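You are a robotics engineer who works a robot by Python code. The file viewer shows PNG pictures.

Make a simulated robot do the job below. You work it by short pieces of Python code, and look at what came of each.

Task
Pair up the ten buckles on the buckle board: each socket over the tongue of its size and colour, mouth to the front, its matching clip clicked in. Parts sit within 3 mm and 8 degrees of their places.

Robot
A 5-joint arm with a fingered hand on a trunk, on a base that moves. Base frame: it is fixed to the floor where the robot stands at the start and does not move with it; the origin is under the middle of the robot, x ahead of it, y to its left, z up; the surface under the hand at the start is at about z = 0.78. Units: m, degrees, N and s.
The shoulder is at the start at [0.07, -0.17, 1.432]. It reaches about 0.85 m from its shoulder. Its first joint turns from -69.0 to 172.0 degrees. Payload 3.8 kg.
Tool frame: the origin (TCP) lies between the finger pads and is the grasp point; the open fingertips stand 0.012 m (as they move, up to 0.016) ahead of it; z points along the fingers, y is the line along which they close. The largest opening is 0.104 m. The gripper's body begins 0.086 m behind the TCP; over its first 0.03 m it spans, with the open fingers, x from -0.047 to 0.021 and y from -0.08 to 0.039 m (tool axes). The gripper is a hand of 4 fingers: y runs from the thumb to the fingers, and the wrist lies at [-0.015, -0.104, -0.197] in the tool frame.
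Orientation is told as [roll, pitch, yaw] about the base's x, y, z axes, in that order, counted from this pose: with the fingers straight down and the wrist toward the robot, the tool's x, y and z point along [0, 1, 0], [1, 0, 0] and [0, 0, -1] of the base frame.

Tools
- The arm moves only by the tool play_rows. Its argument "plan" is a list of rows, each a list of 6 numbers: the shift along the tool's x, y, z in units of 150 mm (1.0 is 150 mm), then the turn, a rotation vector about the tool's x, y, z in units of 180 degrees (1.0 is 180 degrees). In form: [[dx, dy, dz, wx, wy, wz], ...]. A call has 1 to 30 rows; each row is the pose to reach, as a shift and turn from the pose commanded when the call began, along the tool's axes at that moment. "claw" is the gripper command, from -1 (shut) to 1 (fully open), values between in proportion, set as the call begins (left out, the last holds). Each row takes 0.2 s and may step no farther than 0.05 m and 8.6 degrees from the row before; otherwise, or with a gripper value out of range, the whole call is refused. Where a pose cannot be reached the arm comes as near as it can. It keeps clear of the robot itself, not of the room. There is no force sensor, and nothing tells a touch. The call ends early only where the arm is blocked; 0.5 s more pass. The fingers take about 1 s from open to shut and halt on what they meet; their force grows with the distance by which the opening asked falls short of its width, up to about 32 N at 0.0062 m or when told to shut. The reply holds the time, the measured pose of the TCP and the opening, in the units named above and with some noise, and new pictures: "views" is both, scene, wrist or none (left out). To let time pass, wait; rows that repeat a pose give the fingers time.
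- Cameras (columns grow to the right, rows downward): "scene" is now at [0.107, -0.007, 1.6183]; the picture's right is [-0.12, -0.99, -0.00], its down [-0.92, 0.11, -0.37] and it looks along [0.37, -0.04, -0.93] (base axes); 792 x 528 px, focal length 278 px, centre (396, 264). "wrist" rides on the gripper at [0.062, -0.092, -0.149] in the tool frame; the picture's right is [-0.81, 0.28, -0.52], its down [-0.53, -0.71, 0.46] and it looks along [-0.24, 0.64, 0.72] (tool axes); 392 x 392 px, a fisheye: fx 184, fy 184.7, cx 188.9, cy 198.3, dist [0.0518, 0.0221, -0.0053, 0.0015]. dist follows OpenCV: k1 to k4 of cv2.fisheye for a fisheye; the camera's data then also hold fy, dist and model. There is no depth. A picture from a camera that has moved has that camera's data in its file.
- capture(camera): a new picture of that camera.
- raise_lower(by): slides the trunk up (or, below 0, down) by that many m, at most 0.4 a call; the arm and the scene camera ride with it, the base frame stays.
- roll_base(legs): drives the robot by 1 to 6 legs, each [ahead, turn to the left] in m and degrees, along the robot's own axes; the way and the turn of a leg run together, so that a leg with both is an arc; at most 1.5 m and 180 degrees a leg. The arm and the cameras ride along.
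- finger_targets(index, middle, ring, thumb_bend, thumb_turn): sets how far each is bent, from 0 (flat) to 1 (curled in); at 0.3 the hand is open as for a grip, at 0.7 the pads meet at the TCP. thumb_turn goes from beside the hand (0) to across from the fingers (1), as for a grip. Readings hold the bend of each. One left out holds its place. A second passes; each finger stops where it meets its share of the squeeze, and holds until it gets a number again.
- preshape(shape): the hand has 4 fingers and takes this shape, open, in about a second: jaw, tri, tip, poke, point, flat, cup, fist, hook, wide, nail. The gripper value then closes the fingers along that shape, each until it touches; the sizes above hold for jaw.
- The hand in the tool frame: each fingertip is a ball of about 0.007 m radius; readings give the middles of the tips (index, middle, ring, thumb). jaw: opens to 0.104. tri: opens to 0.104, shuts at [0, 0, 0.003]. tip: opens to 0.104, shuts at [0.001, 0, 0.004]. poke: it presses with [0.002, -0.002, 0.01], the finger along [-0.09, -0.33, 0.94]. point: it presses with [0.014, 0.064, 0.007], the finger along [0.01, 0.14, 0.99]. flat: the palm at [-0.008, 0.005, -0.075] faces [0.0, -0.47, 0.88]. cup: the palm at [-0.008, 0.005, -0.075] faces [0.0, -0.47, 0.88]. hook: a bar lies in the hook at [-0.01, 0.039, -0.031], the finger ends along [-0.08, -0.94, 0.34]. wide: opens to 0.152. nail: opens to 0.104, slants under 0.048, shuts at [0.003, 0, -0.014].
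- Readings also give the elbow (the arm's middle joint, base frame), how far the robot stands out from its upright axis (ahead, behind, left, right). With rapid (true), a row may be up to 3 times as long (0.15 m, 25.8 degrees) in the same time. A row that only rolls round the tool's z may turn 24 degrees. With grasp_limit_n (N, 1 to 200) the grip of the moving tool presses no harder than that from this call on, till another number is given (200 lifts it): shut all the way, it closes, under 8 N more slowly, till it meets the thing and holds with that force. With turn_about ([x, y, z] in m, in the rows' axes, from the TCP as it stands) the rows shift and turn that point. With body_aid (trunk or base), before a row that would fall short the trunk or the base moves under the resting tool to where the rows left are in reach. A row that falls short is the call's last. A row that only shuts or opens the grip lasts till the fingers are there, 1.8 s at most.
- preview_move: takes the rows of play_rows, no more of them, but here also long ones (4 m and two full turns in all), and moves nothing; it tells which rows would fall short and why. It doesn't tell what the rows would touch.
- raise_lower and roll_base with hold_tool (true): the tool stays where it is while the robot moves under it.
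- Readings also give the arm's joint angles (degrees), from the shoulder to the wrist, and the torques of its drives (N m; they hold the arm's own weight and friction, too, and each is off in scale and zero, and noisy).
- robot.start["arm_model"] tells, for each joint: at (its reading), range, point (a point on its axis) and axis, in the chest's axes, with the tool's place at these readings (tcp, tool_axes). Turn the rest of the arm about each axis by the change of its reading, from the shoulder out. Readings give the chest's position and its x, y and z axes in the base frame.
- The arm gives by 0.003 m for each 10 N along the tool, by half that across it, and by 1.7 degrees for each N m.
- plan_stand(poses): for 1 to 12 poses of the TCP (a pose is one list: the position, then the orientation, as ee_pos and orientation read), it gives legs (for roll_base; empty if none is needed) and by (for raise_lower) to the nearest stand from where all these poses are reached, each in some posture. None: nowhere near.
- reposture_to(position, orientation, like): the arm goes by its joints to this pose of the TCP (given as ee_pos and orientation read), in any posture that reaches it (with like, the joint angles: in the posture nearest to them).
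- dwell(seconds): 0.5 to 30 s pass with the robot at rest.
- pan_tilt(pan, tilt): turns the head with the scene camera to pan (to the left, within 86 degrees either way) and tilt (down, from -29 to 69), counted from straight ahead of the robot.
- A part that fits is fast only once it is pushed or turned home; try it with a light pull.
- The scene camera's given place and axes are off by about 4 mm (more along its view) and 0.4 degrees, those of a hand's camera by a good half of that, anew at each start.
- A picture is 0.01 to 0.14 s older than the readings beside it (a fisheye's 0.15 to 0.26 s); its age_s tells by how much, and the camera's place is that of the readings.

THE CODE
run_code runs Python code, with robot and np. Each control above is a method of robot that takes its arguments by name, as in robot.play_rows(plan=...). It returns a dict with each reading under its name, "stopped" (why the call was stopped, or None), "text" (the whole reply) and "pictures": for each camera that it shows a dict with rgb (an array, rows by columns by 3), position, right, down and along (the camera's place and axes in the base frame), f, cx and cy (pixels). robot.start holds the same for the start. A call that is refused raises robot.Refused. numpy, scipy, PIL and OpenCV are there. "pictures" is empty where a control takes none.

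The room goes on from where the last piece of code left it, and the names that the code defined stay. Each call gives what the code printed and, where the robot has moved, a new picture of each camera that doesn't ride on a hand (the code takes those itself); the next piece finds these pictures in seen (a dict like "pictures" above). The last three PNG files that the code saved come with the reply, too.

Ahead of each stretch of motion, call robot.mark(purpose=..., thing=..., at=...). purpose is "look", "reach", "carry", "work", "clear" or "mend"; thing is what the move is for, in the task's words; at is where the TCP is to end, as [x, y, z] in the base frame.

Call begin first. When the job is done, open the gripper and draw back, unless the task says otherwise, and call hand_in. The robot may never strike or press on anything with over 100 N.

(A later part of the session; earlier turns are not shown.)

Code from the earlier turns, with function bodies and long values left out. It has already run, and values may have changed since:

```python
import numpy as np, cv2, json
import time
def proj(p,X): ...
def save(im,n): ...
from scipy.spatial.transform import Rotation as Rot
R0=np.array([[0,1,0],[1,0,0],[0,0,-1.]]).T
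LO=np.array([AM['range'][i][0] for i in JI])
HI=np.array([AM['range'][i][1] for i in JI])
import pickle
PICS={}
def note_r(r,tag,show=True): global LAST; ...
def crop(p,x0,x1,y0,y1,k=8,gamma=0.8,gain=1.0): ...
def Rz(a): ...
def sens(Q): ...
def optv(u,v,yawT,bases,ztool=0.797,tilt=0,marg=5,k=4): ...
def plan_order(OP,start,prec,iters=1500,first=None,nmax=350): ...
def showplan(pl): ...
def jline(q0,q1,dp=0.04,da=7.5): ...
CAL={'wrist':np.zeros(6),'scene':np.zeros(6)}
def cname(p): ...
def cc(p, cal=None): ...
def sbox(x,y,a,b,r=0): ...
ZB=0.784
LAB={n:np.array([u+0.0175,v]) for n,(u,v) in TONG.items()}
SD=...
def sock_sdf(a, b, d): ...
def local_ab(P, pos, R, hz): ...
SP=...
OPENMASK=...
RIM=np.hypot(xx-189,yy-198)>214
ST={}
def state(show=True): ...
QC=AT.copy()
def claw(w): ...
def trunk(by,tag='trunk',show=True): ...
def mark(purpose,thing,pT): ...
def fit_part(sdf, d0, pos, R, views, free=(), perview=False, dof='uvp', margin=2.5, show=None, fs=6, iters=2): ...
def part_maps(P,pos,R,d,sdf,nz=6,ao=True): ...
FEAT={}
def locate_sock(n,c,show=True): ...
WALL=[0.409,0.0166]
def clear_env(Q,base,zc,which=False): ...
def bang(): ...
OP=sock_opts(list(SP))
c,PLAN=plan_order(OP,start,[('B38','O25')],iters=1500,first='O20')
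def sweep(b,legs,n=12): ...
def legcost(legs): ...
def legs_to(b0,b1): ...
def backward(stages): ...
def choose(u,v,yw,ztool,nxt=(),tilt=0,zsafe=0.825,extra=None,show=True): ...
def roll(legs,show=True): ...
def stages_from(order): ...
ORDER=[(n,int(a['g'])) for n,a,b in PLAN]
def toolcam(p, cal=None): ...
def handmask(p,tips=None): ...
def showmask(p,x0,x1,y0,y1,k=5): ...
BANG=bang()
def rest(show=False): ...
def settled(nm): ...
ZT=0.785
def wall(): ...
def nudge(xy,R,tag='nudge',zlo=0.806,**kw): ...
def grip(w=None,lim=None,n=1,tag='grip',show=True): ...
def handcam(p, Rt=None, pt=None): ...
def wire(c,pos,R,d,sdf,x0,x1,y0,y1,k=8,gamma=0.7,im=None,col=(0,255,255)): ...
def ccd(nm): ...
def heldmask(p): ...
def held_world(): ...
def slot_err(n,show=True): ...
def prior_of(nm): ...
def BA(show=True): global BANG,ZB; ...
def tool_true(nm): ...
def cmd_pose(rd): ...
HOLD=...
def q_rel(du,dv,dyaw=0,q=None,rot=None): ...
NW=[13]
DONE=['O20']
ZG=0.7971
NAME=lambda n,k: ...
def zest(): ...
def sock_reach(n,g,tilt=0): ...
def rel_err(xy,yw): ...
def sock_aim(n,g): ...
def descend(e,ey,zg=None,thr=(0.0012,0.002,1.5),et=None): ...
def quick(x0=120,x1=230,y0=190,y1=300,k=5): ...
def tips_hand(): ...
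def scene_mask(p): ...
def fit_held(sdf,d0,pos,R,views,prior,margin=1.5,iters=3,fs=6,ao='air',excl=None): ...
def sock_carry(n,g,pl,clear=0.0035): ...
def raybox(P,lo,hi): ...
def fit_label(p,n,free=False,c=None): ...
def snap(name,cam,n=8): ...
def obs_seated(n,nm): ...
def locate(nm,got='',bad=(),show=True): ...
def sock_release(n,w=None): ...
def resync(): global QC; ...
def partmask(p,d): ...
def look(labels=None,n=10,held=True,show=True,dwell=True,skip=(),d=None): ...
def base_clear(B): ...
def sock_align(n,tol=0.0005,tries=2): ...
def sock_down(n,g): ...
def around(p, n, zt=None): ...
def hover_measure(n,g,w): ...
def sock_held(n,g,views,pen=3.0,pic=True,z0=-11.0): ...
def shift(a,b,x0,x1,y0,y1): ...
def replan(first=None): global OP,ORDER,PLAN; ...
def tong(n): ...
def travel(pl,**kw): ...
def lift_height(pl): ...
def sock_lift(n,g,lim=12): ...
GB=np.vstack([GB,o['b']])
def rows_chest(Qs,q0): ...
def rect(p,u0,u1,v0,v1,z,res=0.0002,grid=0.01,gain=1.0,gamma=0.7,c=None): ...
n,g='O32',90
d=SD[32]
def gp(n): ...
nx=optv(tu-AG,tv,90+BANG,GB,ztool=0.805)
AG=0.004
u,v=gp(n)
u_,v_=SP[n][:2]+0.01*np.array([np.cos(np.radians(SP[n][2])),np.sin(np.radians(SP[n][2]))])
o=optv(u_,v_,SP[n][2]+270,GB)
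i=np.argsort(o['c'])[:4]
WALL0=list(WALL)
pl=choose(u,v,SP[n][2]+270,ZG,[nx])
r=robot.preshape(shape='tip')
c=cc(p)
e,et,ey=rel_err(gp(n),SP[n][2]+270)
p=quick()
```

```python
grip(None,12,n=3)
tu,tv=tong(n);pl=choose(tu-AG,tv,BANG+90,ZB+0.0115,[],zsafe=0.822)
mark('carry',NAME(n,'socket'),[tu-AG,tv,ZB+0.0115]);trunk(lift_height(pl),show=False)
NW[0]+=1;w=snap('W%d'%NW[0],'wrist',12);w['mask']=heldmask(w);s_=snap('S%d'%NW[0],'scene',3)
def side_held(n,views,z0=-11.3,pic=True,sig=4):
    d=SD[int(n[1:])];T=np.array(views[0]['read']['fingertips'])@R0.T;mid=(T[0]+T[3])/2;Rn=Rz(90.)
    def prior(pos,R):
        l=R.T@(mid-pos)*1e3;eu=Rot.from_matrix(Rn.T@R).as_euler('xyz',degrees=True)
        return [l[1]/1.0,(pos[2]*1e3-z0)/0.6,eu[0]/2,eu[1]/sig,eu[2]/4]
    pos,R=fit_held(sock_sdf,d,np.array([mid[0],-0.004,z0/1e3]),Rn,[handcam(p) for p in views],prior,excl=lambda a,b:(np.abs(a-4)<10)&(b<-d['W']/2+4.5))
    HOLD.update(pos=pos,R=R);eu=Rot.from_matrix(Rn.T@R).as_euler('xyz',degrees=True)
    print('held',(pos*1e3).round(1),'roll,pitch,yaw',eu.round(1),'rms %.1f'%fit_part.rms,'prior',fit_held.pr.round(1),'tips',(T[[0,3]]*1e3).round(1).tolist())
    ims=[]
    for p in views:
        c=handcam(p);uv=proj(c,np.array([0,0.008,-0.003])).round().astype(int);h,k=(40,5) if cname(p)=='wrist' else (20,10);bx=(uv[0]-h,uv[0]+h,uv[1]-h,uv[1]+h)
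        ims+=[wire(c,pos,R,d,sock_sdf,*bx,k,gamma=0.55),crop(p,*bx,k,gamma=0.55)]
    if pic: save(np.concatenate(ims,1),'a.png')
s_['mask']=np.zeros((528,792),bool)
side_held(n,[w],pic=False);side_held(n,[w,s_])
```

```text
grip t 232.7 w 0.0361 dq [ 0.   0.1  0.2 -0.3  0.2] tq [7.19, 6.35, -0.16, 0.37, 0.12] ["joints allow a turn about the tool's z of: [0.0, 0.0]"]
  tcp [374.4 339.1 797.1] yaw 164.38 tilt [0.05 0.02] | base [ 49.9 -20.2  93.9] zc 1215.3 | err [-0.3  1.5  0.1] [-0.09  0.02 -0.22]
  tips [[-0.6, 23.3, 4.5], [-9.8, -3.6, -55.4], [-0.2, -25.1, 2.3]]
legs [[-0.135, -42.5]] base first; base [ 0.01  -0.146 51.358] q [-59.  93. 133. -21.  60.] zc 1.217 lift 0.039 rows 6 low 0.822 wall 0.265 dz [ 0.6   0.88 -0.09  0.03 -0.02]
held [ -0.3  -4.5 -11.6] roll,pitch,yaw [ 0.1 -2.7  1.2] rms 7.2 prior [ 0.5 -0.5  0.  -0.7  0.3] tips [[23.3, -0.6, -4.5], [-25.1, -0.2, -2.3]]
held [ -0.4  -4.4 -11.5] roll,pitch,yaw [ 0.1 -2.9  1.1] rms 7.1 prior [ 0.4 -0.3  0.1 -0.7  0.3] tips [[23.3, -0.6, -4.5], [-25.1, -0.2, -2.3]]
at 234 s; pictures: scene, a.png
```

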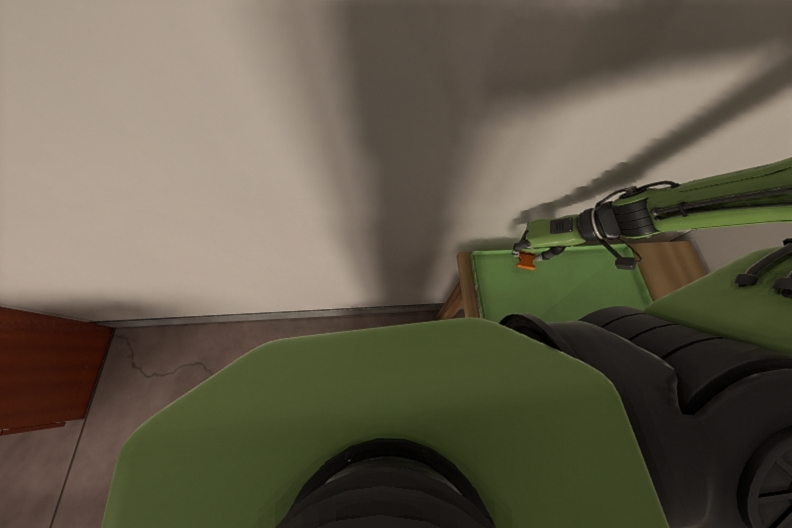

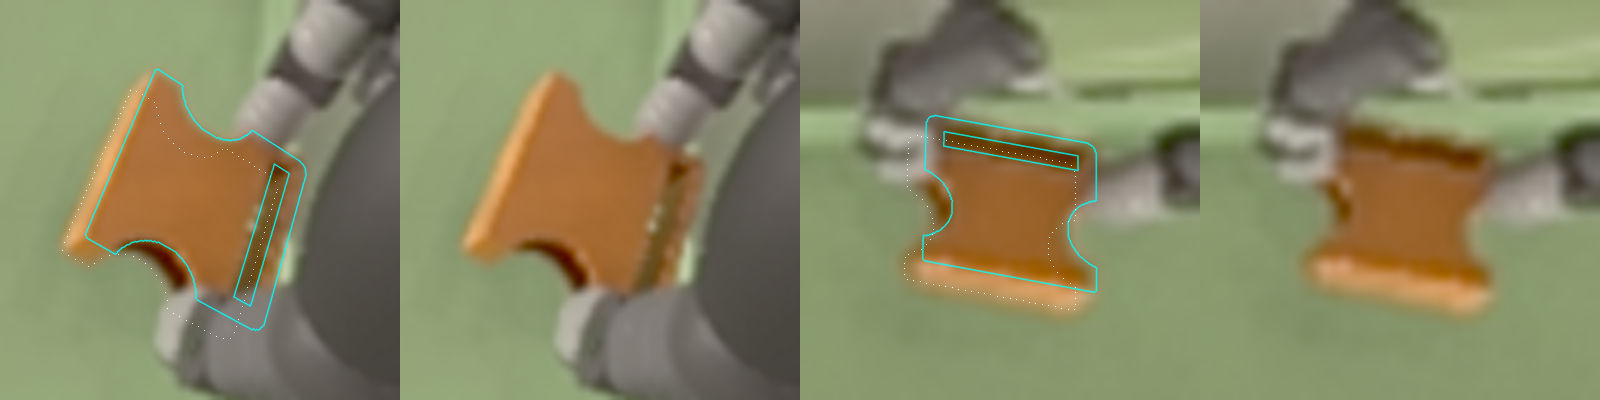

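```python
sock_carry(n,g,pl);WALL[0]=WALL0[0]
h1=dict(HOLD);p=look(d=d);m=p['mask'];p['mask']=heldmask(p);side_held(n,[p],pic=False);p['mask']=m
assert np.abs(h1['pos']-HOLD['pos']).max()<0.0012
HOLD['pos']=(h1['pos']+HOLD['pos'])/2;HOLD['R']=Rot.from_matrix([h1['R'],HOLD['R']]).mean().as_matrix()
save(crop(p,0,392,0,392,2),'b.png')
sock_align(n,tol=0.0007);sh=sock_down(n,g)
```

```text
landed off [1.6 0.3 0.9]
W69 ['B25'] [] tcp [389.3 -86.8 817.6] yaw 89.20 -read [-0.2  0.2 -0.1] -cmd [1.3 1.1 1.2]
held [ -1.   -4.4 -11.3] roll,pitch,yaw [ 1.6 -3.2  0.8] rms 10.1 prior [ 0.  -0.   0.8 -0.8  0.2] tips [[23.3, -0.6, -4.5], [-25.1, -0.2, -2.3]]
  slot - tongue [1.03 0.08] yaw -0.22 bottom over board 13.3
W70 ['B25'] [] tcp [388.2 -86.8 817.2] yaw 89.38 -read [-0.1 -0.2 -0.1] -cmd [1.2 1.2 0.6]
  slot - tongue [-0.03 -0.01] yaw -0.05 bottom over board 12.9
W71 ['B25'] [] tcp [388.5 -87.1 804.5] yaw 89.27 -read [-0.5 -1.1 -0.4] -cmd [ 1.8  0.9 -0.7]
  slot - tongue [ 0.28 -0.25] yaw -0.14 bottom over board 0.2
  in-hand shift px [-0.18 -0.42] w 0.0356 tq [3.6, 5.73, 1.78, -0.08, 0.03] before [2.58, 6.22, 2.32, 0.26, 0.14]
at 242 s; pictures: scene, b.png, a.png
```

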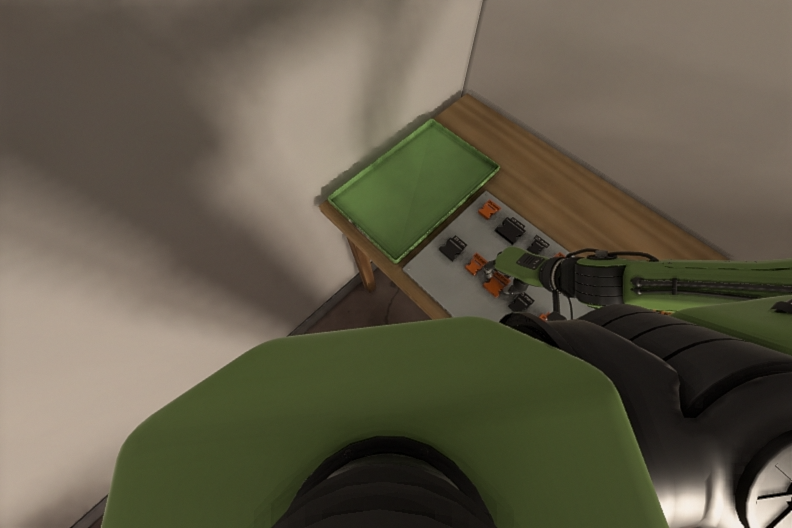

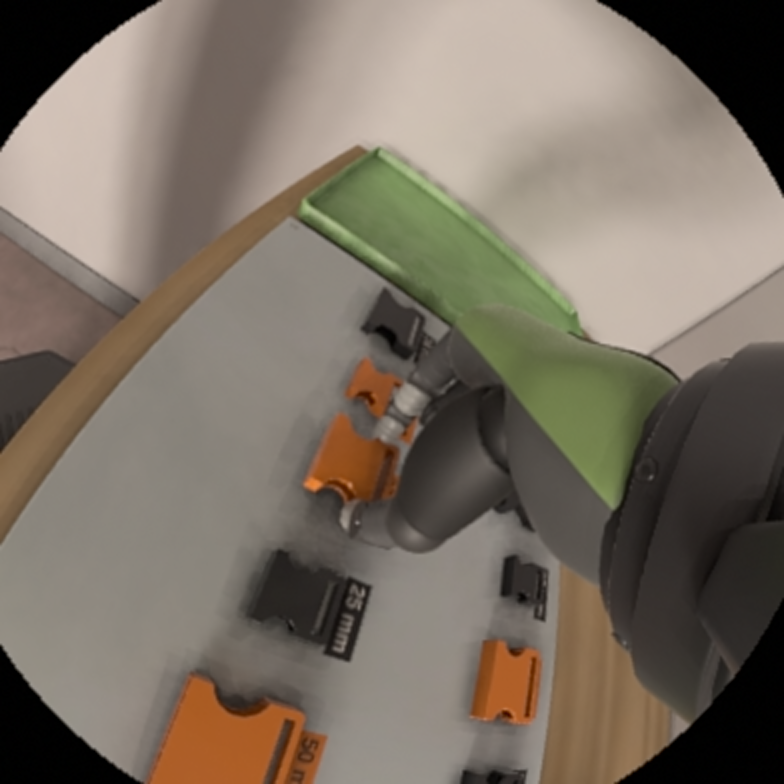

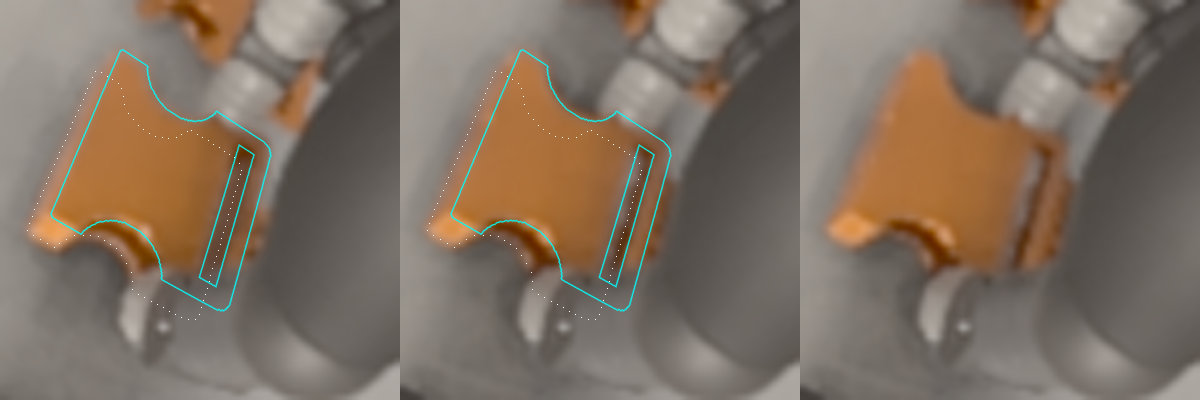

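```python
sock_release(n,0.051);print(DONE)
pickle.dump(dict(LAB=LAB,CAL=CAL,ZB=ZB,BANG=BANG,FEAT=FEAT,SD=SD,DONE=DONE),open('state.pkl','wb'))
ims=[rect(None,0.30,0.39,-0.49,-0.32,0.796,res=0.00015,grid=0.01,gamma=0.55,c=ccd(k)) for k in ('W32','W1')]
save(np.concatenate(ims,0),'a.png')
```

```text
W72 ['B25'] [] tcp [388.  -86.9 805.6] yaw 89.25 -read [0.2 0.  0.1] -cmd [1.  1.2 1.5]
  seated off [ 0.13 -0.14] yaw 0.3 rms 11.7
['O20', 'B25', 'B38', 'O50', 'B20', 'B32', 'O25', 'B50', 'O38', 'O32']
at 244 s; pictures: scene, b.png, a.png
```

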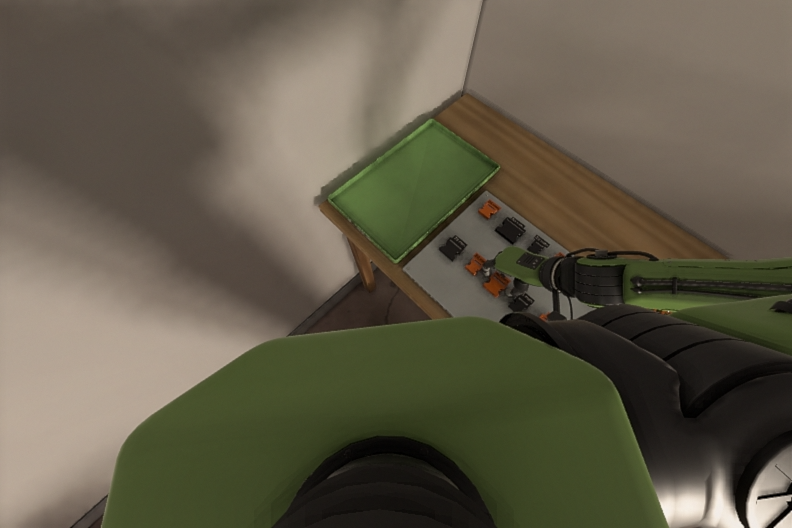

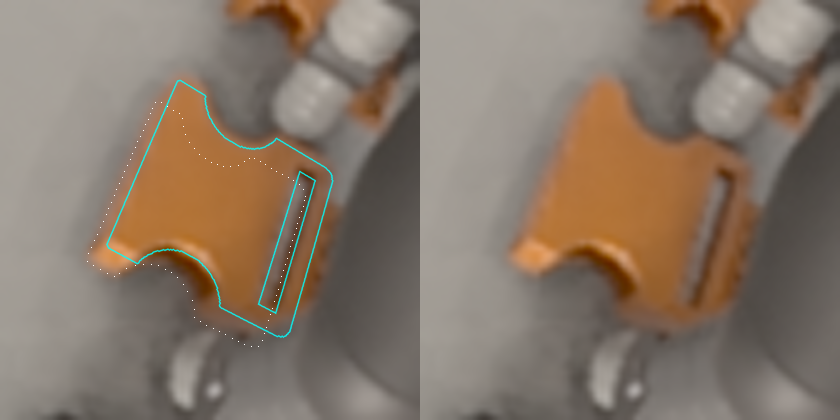

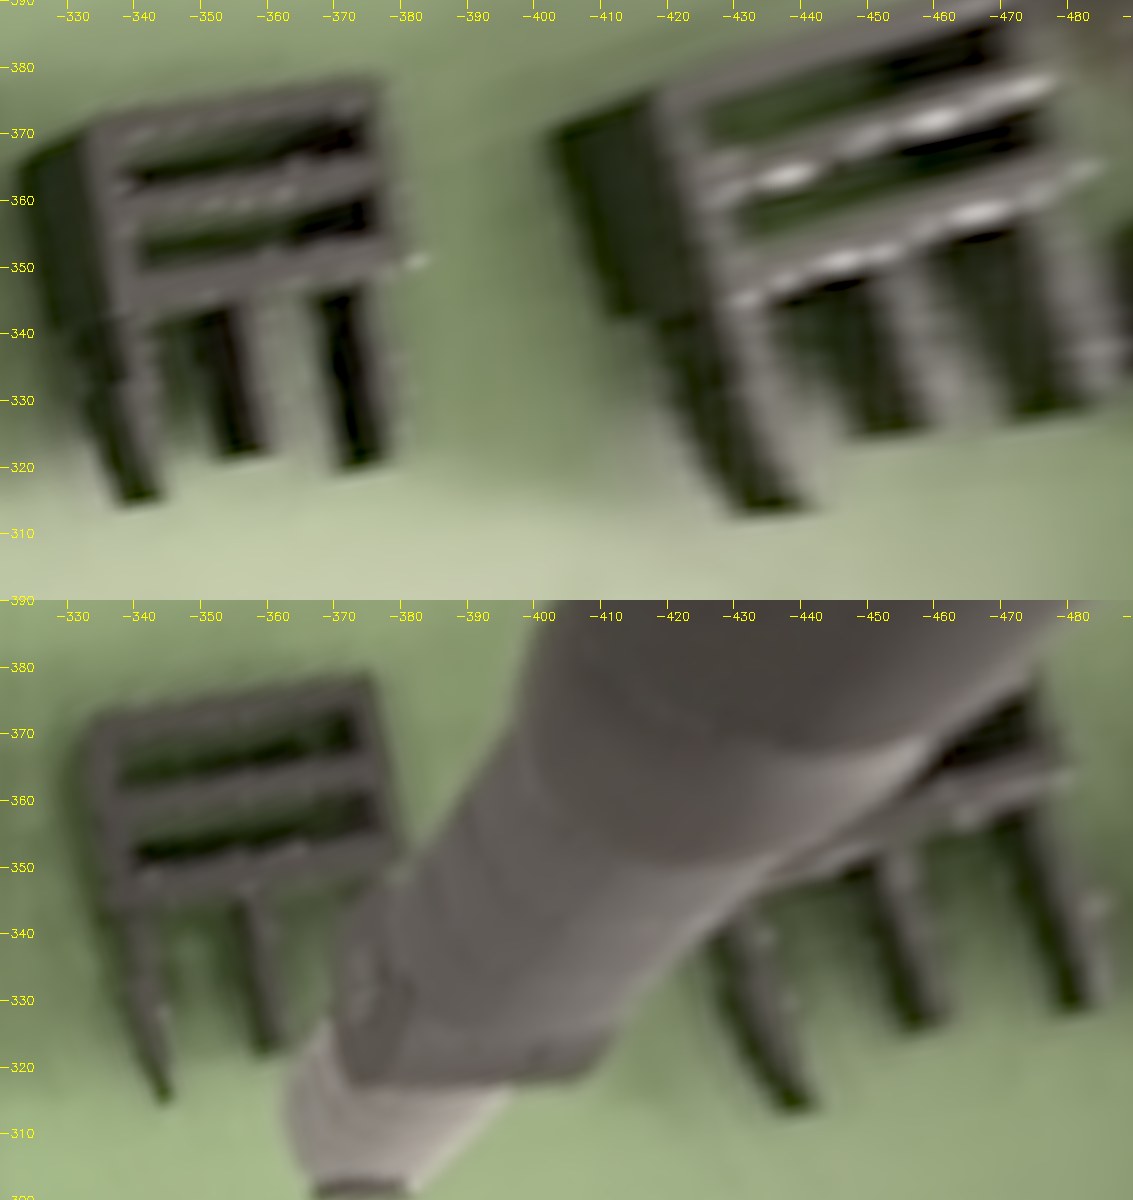

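```python
CD={s_:dict(Lb=13.5+0.43*s_,Lp=10+0.47*s_,W=s_+8.2,h=9.4+0.1*(s_-20),bar=4.5,side=4.2,pw=3.2+0.02*s_,po=2.6,t=2.2) for s_ in SD}
for d in CD.values(): d['s0']=d['Lb'];d['L']=d['Lb']+d['Lp']
def clip_parts(a,b,d):
    Lb,Lp,W=d['Lb'],d['Lp'],d['W'];ac=a+Lb/2;ab=np.abs(b)
    body=sbox(ac,b,Lb/2,W/2,np.where(ac<0,2.5,0.7));sw=(Lb-3*d['bar'])/2
    slot=sbox(np.abs(ac)-(d['bar']+sw)/2,b,sw/2,W/2-d['side'])
    s=np.clip(a/Lp,0,1);out=W/2-d['po']+np.interp(s,[0,0.42,0.5,0.62,1],[0,0,1.6,1.6,-d['pw']+1.5]);inn=W/2-d['po']-d['pw']
    pr=np.maximum(np.maximum(ab-out,inn-ab),np.abs(a-Lp/2+0.5)-Lp/2-0.5)
    mid=sbox(a-0.43*Lp+0.5,b,0.43*Lp+0.5,d['pw']/2)
    return body,slot,np.minimum(pr,mid)
def clip_sdf(a,b,d):
    body,slot,pr=clip_parts(a,b,d);return np.minimum(body,pr),slot
sock_maps=part_maps
def clip_maps(P,pos,R,d,ao=True):
    P.dl=P.d@R;h=d['h'];a1,b1=local_ab(P,pos,R,h/1e3);a0,b0=local_ab(P,pos,R,0.);cv=lambda x:P.cov(x/1e3)
    body,slot,_=clip_parts(a1,b1,d);sil=np.maximum(body,-slot);ct=cv(sil);inslot=cv(body);outer=body
    prev=ct;sb=0;ptop=0;pside=0;z1,z2=d['t'],h-d['t']
    for k,z in enumerate([z2,z2-(z2-z1)/3,z1+(z2-z1)/3,z1,0]):
        t=z/h;body,slot,pr=clip_parts(a0+t*(a1-a0),b0+t*(b1-b0),d)
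        sil=np.minimum(sil,np.maximum(body,-slot));outer=np.minimum(outer,body);c=cv(sil);sb=sb+c-prev;prev=c
        if k<4:
            sil=np.minimum(sil,pr);outer=np.minimum(outer,pr);c=cv(sil)
            if k==0: ptop=c-prev
            else: pside=pside+c-prev
            prev=c
    bg=1-prev;maps=[ct,ptop,pside,sb*inslot,sb*(1-inslot),bg*inslot,bg*(1-inslot)]
    if ao: maps.append(bg*(1-inslot)*np.exp(-np.maximum(outer,0)/4))
    return [P.down(m) for m in maps],P.down(outer,False)
def part_maps(P,pos,R,d,sdf,nz=6,ao=True):
    return clip_maps(P,pos,R,d,ao) if sdf is clip_sdf else sock_maps(P,pos,R,d,sdf,nz,ao)
CP={'O50':(0.587,-0.387,-90),'O32':(0.590,-0.474,33),'O20':(0.523,-0.404,92),'O25':(0.648,-0.509,85),'B20':(0.447,-0.348,98),'O38':(0.446,-0.426,103),'B32':(0.472,-0.505,122),'B38':(0.346,-0.359,-171),'B50':(0.353,-0.455,-163),'B25':(0.359,-0.521,-5)}
CP={k:np.array(v,float) for k,v in CP.items()}
def locate_clip(n,cs,show=True,free=(),iters=3):
    d=CD[int(n[1:])];u,v,ph=CP[n]
    pos,R,dd=fit_part(clip_sdf,d,np.array([u,v,ZT]),Rz(ph),cs,iters=iters,free=free)[0]
    CP[n]=np.array([pos[0],pos[1],np.degrees(np.arctan2(R[1,0],R[0,0]))])
    if show: print(n,'shoulder',(CP[n]*[1e3,1e3,1]).round(1),'rms %.1f'%fit_part.rms,{k:(round(d[k],1),round(float(dd[k]),1)) for k in free})
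for k in ('W0','W1'): PICS[k]['mask']=OPENMASK|RIM
VC={'O50':['W0','S0','S1','S2'],'O32':['W0','S1','S2','W2'],'O20':['W0','S0','S1','S2'],'O25':['S0','S1'],'B20':['W0','W1','S1','S2'],'O38':['W0','S0','S2'],'B32':['S0','S2'],'B38':['W0','W1','W32','S0'],'B50':['W32','S0'],'B25':['W1','S0']}
for k,vs in VC.items(): locate_clip(k,[ccd(a) for a in vs])
def tray_overlay(c,names):
    im=rect(None,0.28,0.70,-0.57,-0.30,ZT+0.01,res=0.0004,grid=0.02,gamma=0.6,c=c)
    a,b=np.meshgrid(np.arange(-45,45,0.25),np.arange(-35,35,0.25),indexing='ij')
    for k in names:
        sd=clip_sdf(a,b,CD[int(k[1:])])[0]
        for ct in cv2.findContours((sd<0).astype(np.uint8),cv2.RETR_LIST,cv2.CHAIN_APPROX_NONE)[0]:
            X=np.c_[a[ct[:,0,1],0],b[0,ct[:,0,0]]]@Rz(CP[k][2])[:2,:2].T/1e3+CP[k][:2]
            cv2.polylines(im,[np.c_[(-0.30-X[:,1])/0.0004,(0.70-X[:,0])/0.0004].astype(np.int32)],True,(0,255,255),1)
    return im
save(np.concatenate([tray_overlay(ccd(k),CP) for k in('S0','S2')],1),'a.png')
```

```text
O50 shoulder [ 585.8 -387.8  -92.3] rms 11.0 {}
O32 shoulder [ 586.2 -476.3   33.2] rms 7.9 {}
O20 shoulder [ 524.6 -406.3   92. ] rms 5.9 {}
O25 shoulder [ 651.3 -508.5   86.1] rms 5.8 {}
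B20 shoulder [ 448.1 -348.9   98.4] rms 6.5 {}
O38 shoulder [ 444.9 -426.5  106.1] rms 9.4 {}
B32 shoulder [ 471.9 -507.2  123.1] rms 10.4 {}
B38 shoulder [ 346.4 -358.9 -169.8] rms 8.3 {}
B50 shoulder [ 353.1 -454.8 -160.3] rms 9.0 {}
B25 shoulder [ 360.1 -524.8   -6.9] rms 5.1 {}
at 244 s; pictures: a.png
```

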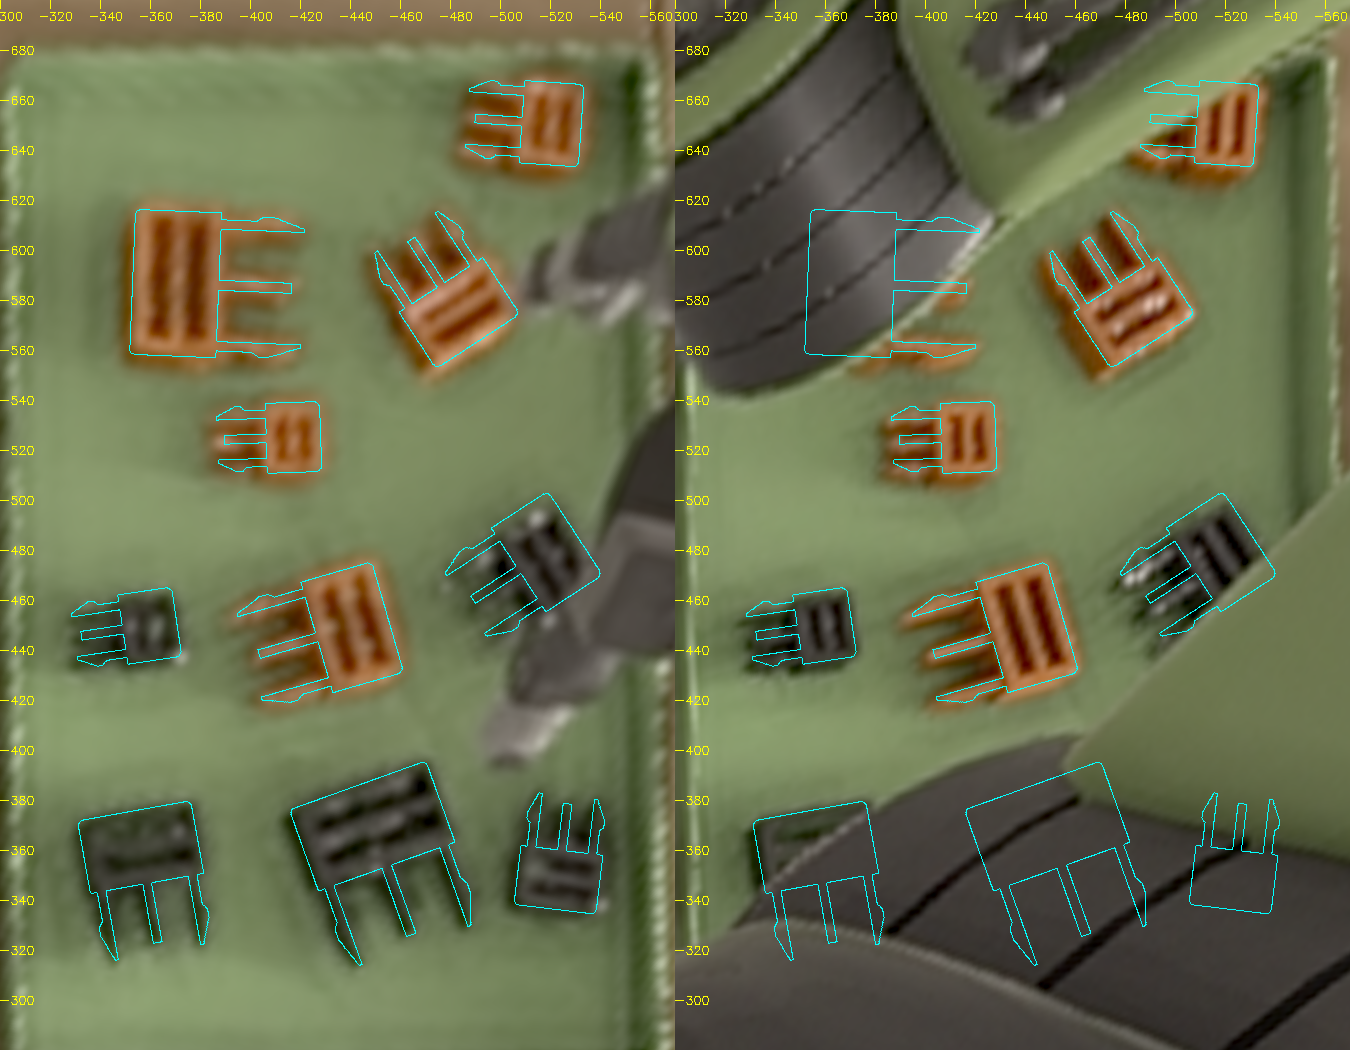

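```python
GB=np.array([(u,v,h) for u in np.arange(-0.28,0.041,0.04) for v in np.arange(-1.05,0.031,0.035) for h in np.arange(-42,131,5)])
GB=GB[base_clear(GB)>0.018];print(len(GB))
def gback(s_): return max(11.0,0.5*CD[s_]['Lb'])/1e3     # pinch place behind the shoulder
def clip_gp(n): u,v,ph=CP[n];return np.array([u,v])-gback(int(n[1:]))*np.array([np.cos(np.radians(ph)),np.sin(np.radians(ph))])
def mouth(n):
    d=SD[int(n[1:])];a=np.radians(BANG);return tong(n)-(d['L']-6.2)/1e3*np.array([np.cos(a),np.sin(a)])
def push_need(o,D):
    H=np.radians(o['b'][:,2]);du=np.c_[np.cos(H),-np.sin(H)];dz=o['dz']
    sl=(dz[:,:2]*du).sum(1);return np.degrees(np.maximum(0,np.abs(sl)*D-0.0005)/np.linalg.norm(dz[:,2:]*[1,1,0.7],axis=1)),sl
def ins_point(n):
    s_=int(n[1:]);return mouth(n)-[gback(s_)+CD[s_]['Lp']/2e3,0]
def push_filter(o,n,lim=2.6):
    D=(CD[int(n[1:])]['Lp']+5)/1e3
    if not len(o['c']): return o
    rot,sl=push_need(o,D);Ji,_=sens(o['q']);H=np.radians(o['b'][:,2]);du=np.c_[np.cos(H),-np.sin(H)]
    dq=np.abs(np.degrees(np.einsum('nkj,nj->nk',Ji[:,:,:2],du)))*D/2
    ok=(rot<lim)&((np.minimum(o['q']-LO,HI-o['q'])-dq).min(1)>3.5)
    o={k:v[ok] for k,v in o.items()};o['rot']=rot[ok];o['c']=o['c']+1.2*rot[ok];del o['rot'];return o
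t=time.time();OC={}
for n in CP:
    u,v=clip_gp(n);txt=n
    for g in (90,270):
        a=optv(u,v,CP[n][2]+g,GB);b0=optv(*ins_point(n),g+BANG,GB,ztool=0.805);b=push_filter(b0,n);OC[n,g]=(a,b)
        txt+=' | g%d %d > %d of %d'%(g,len(a['c']),len(b['c']),len(b0['c']))
    print(txt)
print(time.time()-t)
```

```text
8379
O50 | g90 411 > 384 of 1254 | g270 0 > 62 of 80
O32 | g90 218 > 393 of 1128 | g270 485 > 32 of 53
O20 | g90 1 > 436 of 1059 | g270 719 > 30 of 47
O25 | g90 0 > 179 of 750 | g270 260 > 19 of 67
B20 | g90 1 > 159 of 945 | g270 951 > 40 of 108
O38 | g90 15 > 131 of 1077 | g270 1145 > 46 of 140
B32 | g90 46 > 141 of 1107 | g270 1170 > 65 of 175
B38 | g90 255 > 364 of 969 | g270 1203 > 15 of 36
B50 | g90 437 > 137 of 946 | g270 982 > 19 of 80
B25 | g90 1365 > 452 of 1212 | g270 271 > 53 of 72
17.01826286315918
at 244 s; pictures: none, as the robot has not moved
```

```python
CDONE=[];PREC=[('O50','O20'),('B50','B25'),('O32','O25')]
def creplan(first=None,iters=1200):
    global PLAN,ORDER,OP
    OP={k:v for k,v in OC.items() if k[0] not in CDONE}
    st=dict(b=ST['base'][None],q=QC[None],zc=np.array([ST['cp'][2]]))
    c,PLAN=plan_order(OP,st,PREC,iters=iters,first=first,nmax=450);ORDER=[(str(n),int(a['g'])) for n,a,b in PLAN];print(round(c,1),ORDER)
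t=time.time();creplan();showplan(PLAN);print(time.time()-t)
for n,a,b in PLAN: print(n,[x.round(2) for x in push_need({k:np.array([v]) for k,v in b.items()},(CD[int(n[1:])]['Lp']+5)/1e3)],b['dz'].round(2))
```

```text
127.6 [('O38', 270), ('O32', 270), ('B50', 90), ('O25', 270), ('O50', 90), ('B25', 90), ('B32', 270), ('B38', 90), ('B20', 270), ('O20', 270)]
O38 g 270 pick [-0.04 -0.18 23.  ] [-53.  86. 110. -24.  92.] zc 1.25 | place [-0.08 -0.21 58.  ] [  10.   25.   63. -103.  137.] zc 1.40
O32 g 270 pick [-0.12 -0.25 43.  ] [ 16.  39.  32. -51.  88.] zc 1.40 | place [-0.16 -0.32 73.  ] [ 23.  19.  40. -97. 150.] zc 1.43
B50 g 90 pick [-0.12 -0.25 43.  ] [-21.  34.  87. -84. 121.] zc 1.40 | place [ 0.   -0.11 58.  ] [-57.  90. 115.  -6.  63.] zc 1.25
O25 g 270 pick [-0.04 -0.18 48.  ] [-60.  81.  60.   2. 125.] zc 1.26 | place [-0.04 -0.18 73.  ] [ 27.  22.  33. -94. 147.] zc 1.42
O50 g 90 pick [ 0.   -0.11 48.  ] [-46.  60.  77. -19.  99.] zc 1.36 | place [-0.12 -0.28 68.  ] [-61.  67. 105.  -1.  48.] zc 1.33
B25 g 90 pick [-0.2  -0.46 63.  ] [-59.  69.  78.  25.  53.] zc 1.33 | place [-0.12 -0.25 73.  ] [-59.  67. 101.   0.  52.] zc 1.33
B32 g 270 pick [-0.08 -0.18 43.  ] [-51.  65.  60.  24.  73.] zc 1.33 | place [-0.08 -0.18 48.  ] [   4.   28.   76. -106.  129.] zc 1.37
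B38 g 90 pick [-0.2  -0.32 53.  ] [  0.  29.  74. -98. 126.] zc 1.38 | place [-0.12 -0.11 83.  ] [-56.  58.  97.  -2.  52.] zc 1.36
B20 g 270 pick [-0.08 -0.04 38.  ] [-46.  60.  77.  -7.  83.] zc 1.36 | place [-0.08 -0.04 48.  ] [   6.   28.   73. -105.  128.] zc 1.37
O20 g 270 pick [-0.08 -0.04 43.  ] [-50.  68.  61.   4. 101.] zc 1.32 | place [-0.2  -0.21 68.  ] [  21.   23.   51. -105.  143.] zc 1.38
11.474498748779297
O38 [array([0.08]), array([0.06])] [ 1.39  0.8  -0.91  0.57  0.32]
O32 [array([0.32]), array([0.19])] [ 1.39  0.23 -0.69  0.57  0.34]
B50 [array([0.]), array([-0.01])] [ 0.64  0.41 -0.01  0.04  0.01]
O25 [array([1.1]), array([0.53])] [ 1.36 -0.13 -0.44  0.54  0.19]
O50 [array([0.]), array([-0.])] [0.52 0.21 0.04 0.13 0.06]
B25 [array([0.21]), array([0.04])] [0.56 0.13 0.05 0.14 0.07]
B32 [array([0.18]), array([0.13])] [ 1.36  1.05 -0.94  0.51  0.24]
B38 [array([0.07]), array([0.02])] [0.62 0.05 0.11 0.22 0.1 ]
B20 [array([0.27]), array([0.23])] [ 1.41  0.96 -0.93  0.53  0.22]
O20 [array([0.35]), array([0.31])] [ 1.79  0.39 -0.87  0.73  0.37]
at 244 s; pictures: none, as the robot has not moved
```

```python
def pv(q):
    Qs=jline(QC,q,0.1,18);return robot.preview_move(plan=rows_chest(Qs,QC))['text'].split('\n')[0][:150]
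bad=[(n,o['q'].round(),pv(o['q'])) for n,a,b in PLAN for o in(a,b)];print([b for b in bad if not b[2].startswith('every')])
def clip_reach(n,g,xy=None,w=None):
    d=CD[int(n[1:])];u,v=clip_gp(n) if xy is None else xy;i=ORDER.index((n,g))
    pl=choose(u,v,CP[n][2]+g,ZG,stages_from(ORDER[i:])[1:6])
    mark('reach',NAME(n,'clip'),[u,v,ZG])
    travel(pl,claw=claw(w or (d['W']+12)/1e3),show=False);print('  tcp',(ST['p']*1e3).round(1),'base',ST['base'].round(3));return pl
def clip_aim(n,g,free=()):
    p=look([],held=False,show=False);c=cc(p);locate_clip(n,[c],free=free);d=CD[int(n[1:])];u,v,ph=CP[n]
    uv=proj(c,np.array([u,v,ZT])).round().astype(int);bx=(uv[0]-50,uv[0]+50,max(0,uv[1]-50),min(392,uv[1]+50))
    save(np.concatenate([wire(c,np.array([u,v,ZT]),Rz(ph),d,clip_sdf,*bx,6,gamma=0.6),crop(p,*bx,6,gamma=0.6)],1),'a.png')
    return rel_err(clip_gp(n),CP[n][2]+g)
n,g=ORDER[0];pl=clip_reach(n,g);e,et,ey=clip_aim(n,g)
save(crop(PICS[ST['nm']],0,392,0,392,3,gamma=0.7),'b.png')
```

```text
[(np.str_('O32'), array([ 16.,  39.,  32., -51.,  88.]), "would fall short: row 1, 2 (row 1: the arm can't take that pose from this posture; short by 0.058 m and 9.0 degrees; another posture of the arm reache"), (np.str_('B50'), array([-57.,  90., 115.,  -6.,  63.]), "would fall short: row 1 (row 1: the arm can't take that pose from this posture; short by 0.087 m and 4.0 degrees; another posture of the arm reaches t"), (np.str_('O25'), array([-60.,  81.,  60.,   2., 125.]), "would fall short: row 1, 2, 6 (row 1: the arm can't take that pose from this posture; short by 0.054 m and 10.0 degrees; another posture of the arm re"), (np.str_('O50'), array([-61.,  67., 105.,  -1.,  48.]), "would fall short: row 1 (row 1: the arm can't take that pose from this posture; short by 0.057 m and 5.0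 degrees; another posture of the arm reaches t"), (np.str_('B25'), array([-59.,  69.,  78.,  25.,  53.]), "would fall short: row 1, 2 (row 1: the arm can't take that pose from this posture; short by 0.049 m and 3.0 degrees; another posture of the arm reache"), (np.str_('B32'), array([-51.,  65.,  60.,  24.,  73.]), "would fall short: row 1, 2 (row 1: the arm can't take that pose from this posture; short by 0.065 m and 7.0 degrees; another posture of the arm reache"), (np.str_('B20'), array([-46.,  60.,  77.,  -7.,  83.]), "would fall short: row 1, 2 (row 1: the arm can't take that pose from this posture; short by 0.072 m and 12.0 degrees; another posture of the arm reach"), (np.str_('O20'), array([-50.,  68.,  61.,   4., 101.]), "would fall short: row 1, 2 (row 1: the arm can't take that pose from this posture; short by 0.073 m and 12.0 degrees; another posture of the arm reach")]
legs [[-0.075, -25.0]] base first; base [-0.046 -0.194 27.225] q [-52.  81. 109. -26.  89.] zc 1.265 lift 0.086 rows 8 low 0.825 wall 0.274 dz [ 0.88  0.3  -0.05  0.16 -0.04]
  landed off [ 2.5  1.4 -0.1]
  tcp [ 449.4 -442.2  841.4] base [-0.044 -0.194 27.171]
O38 shoulder [ 446.  -427.7  106.5] rms 10.0 {}
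  to go: table [ 1.  -0.2] tool [-0.5  0.9] yaw 0.2
at 250 s; pictures: scene, a.png, b.png
```

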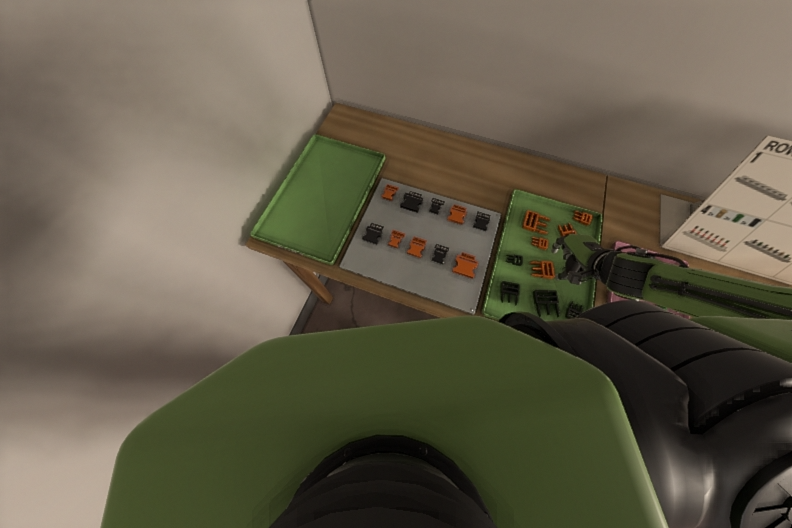

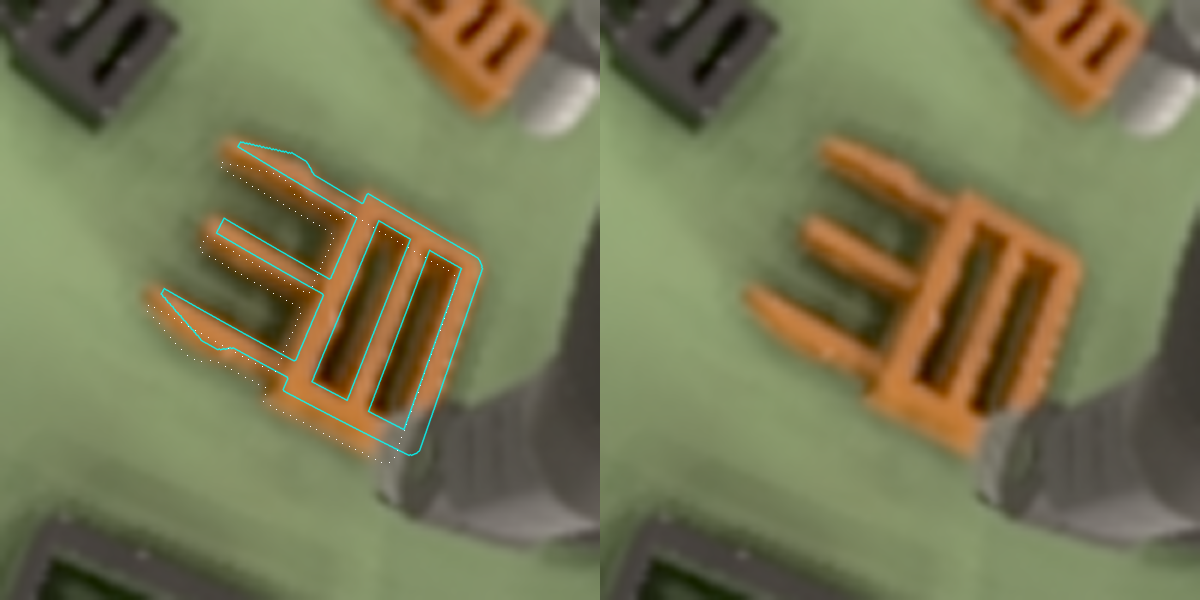

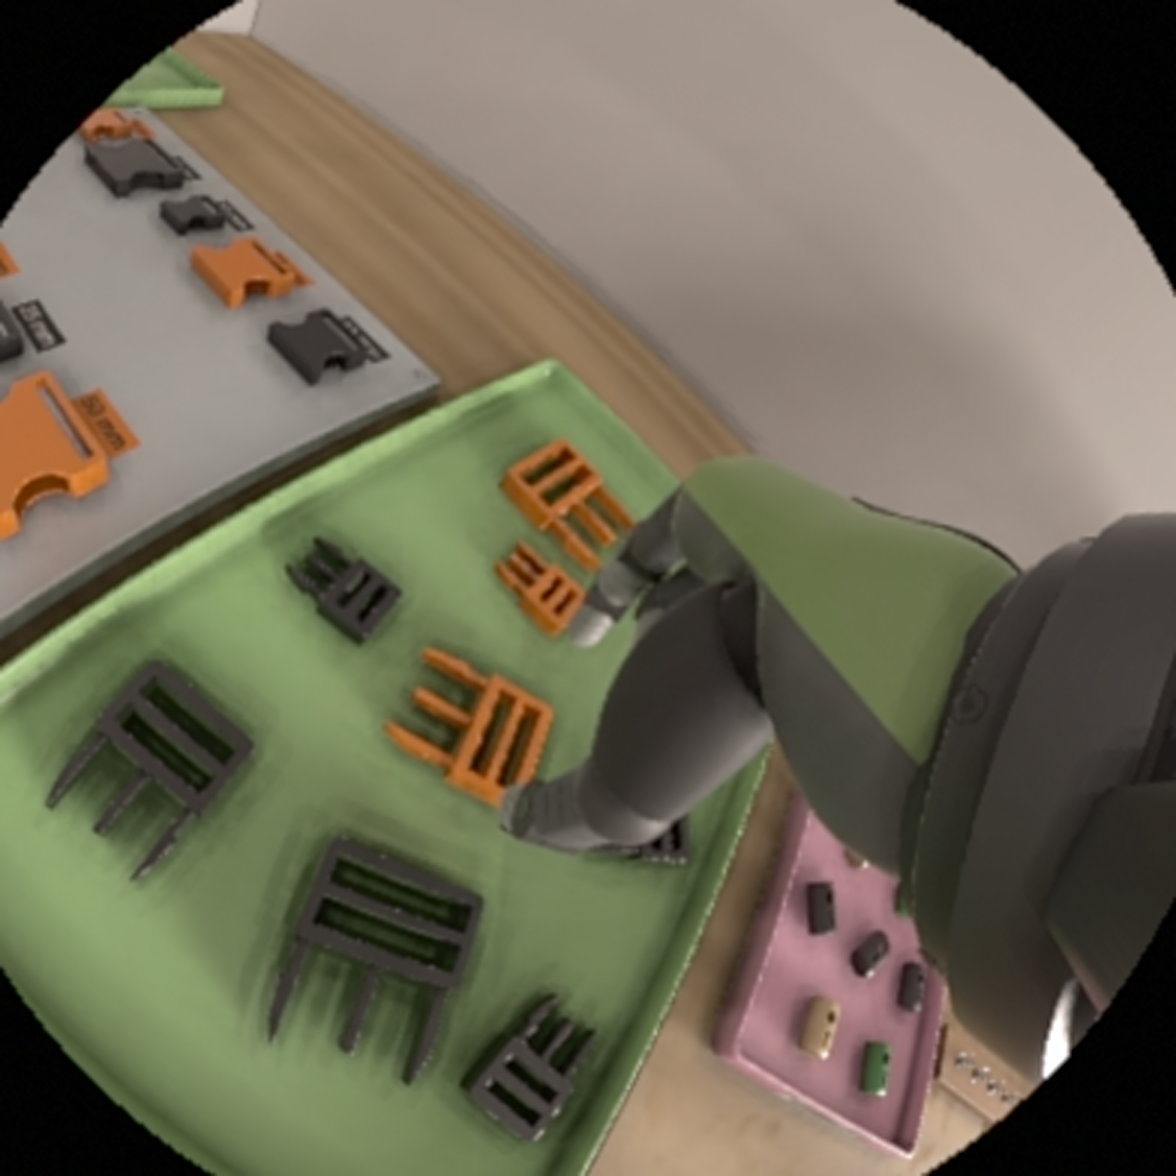

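```python
WC=ST['nm'];c=cc(PICS[WC])
for k in ['B50','B38','O38','B25','B20','O20']: locate_clip(k,[c],free=('Lb','Lp','W','bar','side','pw','po'),iters=2)
save(np.concatenate([rect(None,0.30,0.40,-0.58,-0.41,ZT,res=0.0002,gamma=0.7,c=c),rect(None,0.30,0.40,-0.41,-0.29,ZT,res=0.0002,gamma=0.7,c=c)],1),'a.png')
```

```text
B50 shoulder [ 354.9 -455.7 -160.9] rms 4.8 {'Lb': (35.0, 33.7), 'Lp': (33.5, 26.9), 'W': (58.2, 54.1), 'bar': (4.5, 5.5), 'side': (4.2, 2.5), 'pw': (4.2, 2.1), 'po': (2.6, 2.3)}
B38 shoulder [ 347.6 -361.1 -170.4] rms 4.8 {'Lb': (29.8, 29.8), 'Lp': (27.9, 20.8), 'W': (46.2, 42.4), 'bar': (4.5, 5.4), 'side': (4.2, 2.4), 'pw': (4.0, 2.3), 'po': (2.6, 2.4)}
O38 shoulder [ 446.1 -428.1  106.4] rms 9.3 {'Lb': (29.8, 29.0), 'Lp': (27.9, 30.4), 'W': (46.2, 46.8), 'bar': (4.5, 4.4), 'side': (4.2, 4.7), 'pw': (4.0, 3.8), 'po': (2.6, 3.0)}
B25 shoulder [ 361.4 -527.6   -6.1] rms 5.7 {'Lb': (24.2, 25.5), 'Lp': (21.8, 21.6), 'W': (33.2, 34.8), 'bar': (4.5, 5.3), 'side': (4.2, 5.4), 'pw': (3.7, 8.3), 'po': (2.6, 1.6)}
B20 shoulder [ 448.6 -350.2   98.1] rms 4.3 {'Lb': (22.1, 22.9), 'Lp': (19.4, 19.8), 'W': (28.2, 27.0), 'bar': (4.5, 5.0), 'side': (4.2, 3.5), 'pw': (3.6, 5.3), 'po': (2.6, 2.6)}
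O20 shoulder [ 525.8 -406.4   92.4] rms 5.9 {'Lb': (22.1, 23.6), 'Lp': (19.4, 20.6), 'W': (28.2, 28.7), 'bar': (4.5, 5.3), 'side': (4.2, 4.7), 'pw': (3.6, 4.0), 'po': (2.6, 2.4)}
at 250 s; pictures: a.png
```

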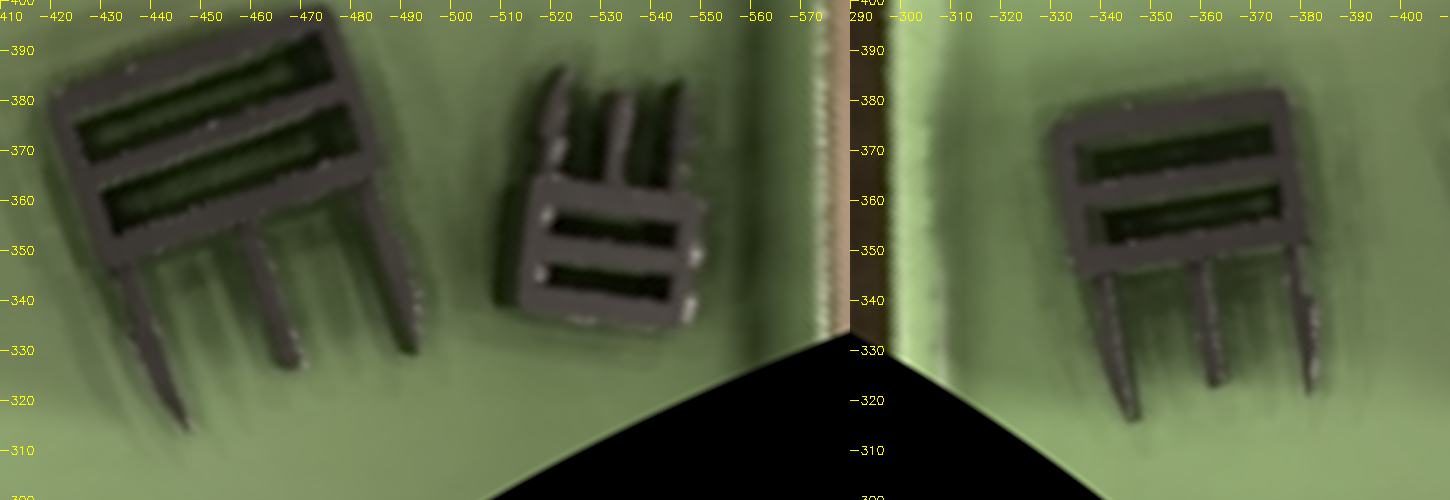

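```python
for s_,d in CD.items(): d.update(bar=5.0,Lp=10.7+0.47*s_,po=2.7);d['L']=d['Lb']+d['Lp']
for k in ['B50','B38','B25','B20','O20','O38']: locate_clip(k,[c],show=False)
def clip_held(n,g,views,z0=-11.3,pic=True,sig=3):
    s_=int(n[1:]);d=CD[s_];T=np.array(views[0]['read']['fingertips'])@R0.T;mid=(T[0]+T[3])/2;Rn=Rz(-float(g))
    def prior(pos,R):
        l=R.T@(mid-pos)*1e3;eu=Rot.from_matrix(Rn.T@R).as_euler('xyz',degrees=True)
        return [l[1]/1.0,((pos+R@[l[0]/1e3,0,0])[2]*1e3-z0)/0.6,eu[0]/2,eu[1]/sig,eu[2]/4]
    sg=1 if g==90 else -1
    pos,R=fit_held(clip_sdf,d,np.array([mid[0],0,z0/1e3])+Rn@[gback(s_),0,0],Rn,[handcam(p) for p in views],prior,excl=lambda a,b:(np.abs(a+gback(s_)*1e3)<10)&(sg*b>d['W']/2-4))
    HOLD.update(pos=pos,R=R);eu=Rot.from_matrix(Rn.T@R).as_euler('xyz',degrees=True)
    print('held',(pos*1e3).round(1),'roll,pitch,yaw',eu.round(1),'rms %.1f'%fit_part.rms,'prior',fit_held.pr.round(1),'tips',(T[[0,3]]*1e3).round(1).tolist())
    ims=[]
    for p in views:
        c=handcam(p);uv=proj(c,pos*0.7).round().astype(int);h,k=(45,5) if cname(p)=='wrist' else (25,9);bx=(uv[0]-h,uv[0]+h,uv[1]-h,uv[1]+h)
        ims+=[wire(c,pos,R,d,clip_sdf,*bx,k,gamma=0.55),crop(p,*bx,k,gamma=0.55)]
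    if pic: save(np.concatenate(ims,1),'a.png')
def clip_around(n):
    p=quick();p['mask']=handmask(p);locate_clip(n,[cc(p)],False);e=ST['R'][:2,:2].T@(clip_gp(n)-ST['p'][:2]);print('  between fingers',(e*1e3).round(1),'rms %.1f'%fit_part.rms);return np.abs(e).max()
GAP=0.003
def start_point(n):
    s_=int(n[1:]);return mouth(n)-[gback(s_)+CD[s_]['Lp']/1e3+GAP,0]
def clip_lift(n,g,lim=12):
    grip(None,lim,n=3,show=False);i=ORDER.index((n,g));D=(CD[int(n[1:])]['Lp']+5)/1e3
    def extra(o):
        rot,sl=push_need(o,D);Ji,_=sens(o['q']);H=np.radians(o['b'][:,2]);du=np.c_[np.cos(H),-np.sin(H)]
        dq=np.abs(np.degrees(np.einsum('nkj,nj->nk',Ji[:,:,:2],du)))*D/2
        return 1.5*rot+100*(rot>2.4)+100*((np.minimum(o['q']-LO,HI-o['q'])-dq).min(1)<3.5)
    pl=choose(*ins_point(n),BANG+g,ZB+0.0115,stages_from(ORDER[i:])[2:7],zsafe=0.826,extra=extra)
    mark('carry',NAME(n,'clip'),[*start_point(n),ZB+0.0115]);trunk(lift_height(pl),show=False)
    NW[0]+=1;w=snap('W%d'%NW[0],'wrist',12);w['mask']=heldmask(w);print('w',LAST['gripper_width']);return pl,w
descend(e,ey,et=et,thr=(0.0015,0.002,1.5))
assert clip_around(n)<0.004
pl,w=clip_lift(n,g);clip_held(n,g,[w])
```

```text
trunk -0.0447 t 250.9 w 0.0565 dq [ 0.1 -0.1 -0.   0.1 -0.2] tq [2.47, 8.18, 0.38, 0.05, 0.06] 
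  tcp [ 449.  -441.5  797.1] yaw 16.34 tilt [-0.06  0.2 ] | base [ -44.6 -193.4   27.2] zc 1267.3 | err [ 0.8 -0.4 -0.6] [-0.04 -0.15  0.17]
  zest 0.7972
  between fingers [-0.8 -0.2] rms 8.8
legs [[-0.045, 32.5]] base first; base [-0.077 -0.224 59.671] q [  11.   24.   59. -100.  138.] zc 1.410 lift 0.179 rows 21 low 0.825 wall 0.280 dz [ 1.34  0.7  -0.86  0.55  0.32]
w 0.0409
held [ -1.1  15.2 -11. ] roll,pitch,yaw [ 0.8  0.1 -0.5] rms 12.8 prior [-0.2  0.5  0.4  0.  -0.1] tips [[27.2, 0.3, -4.2], [-29.0, -0.2, -3.3]]
at 256 s; pictures: scene, a.png
```

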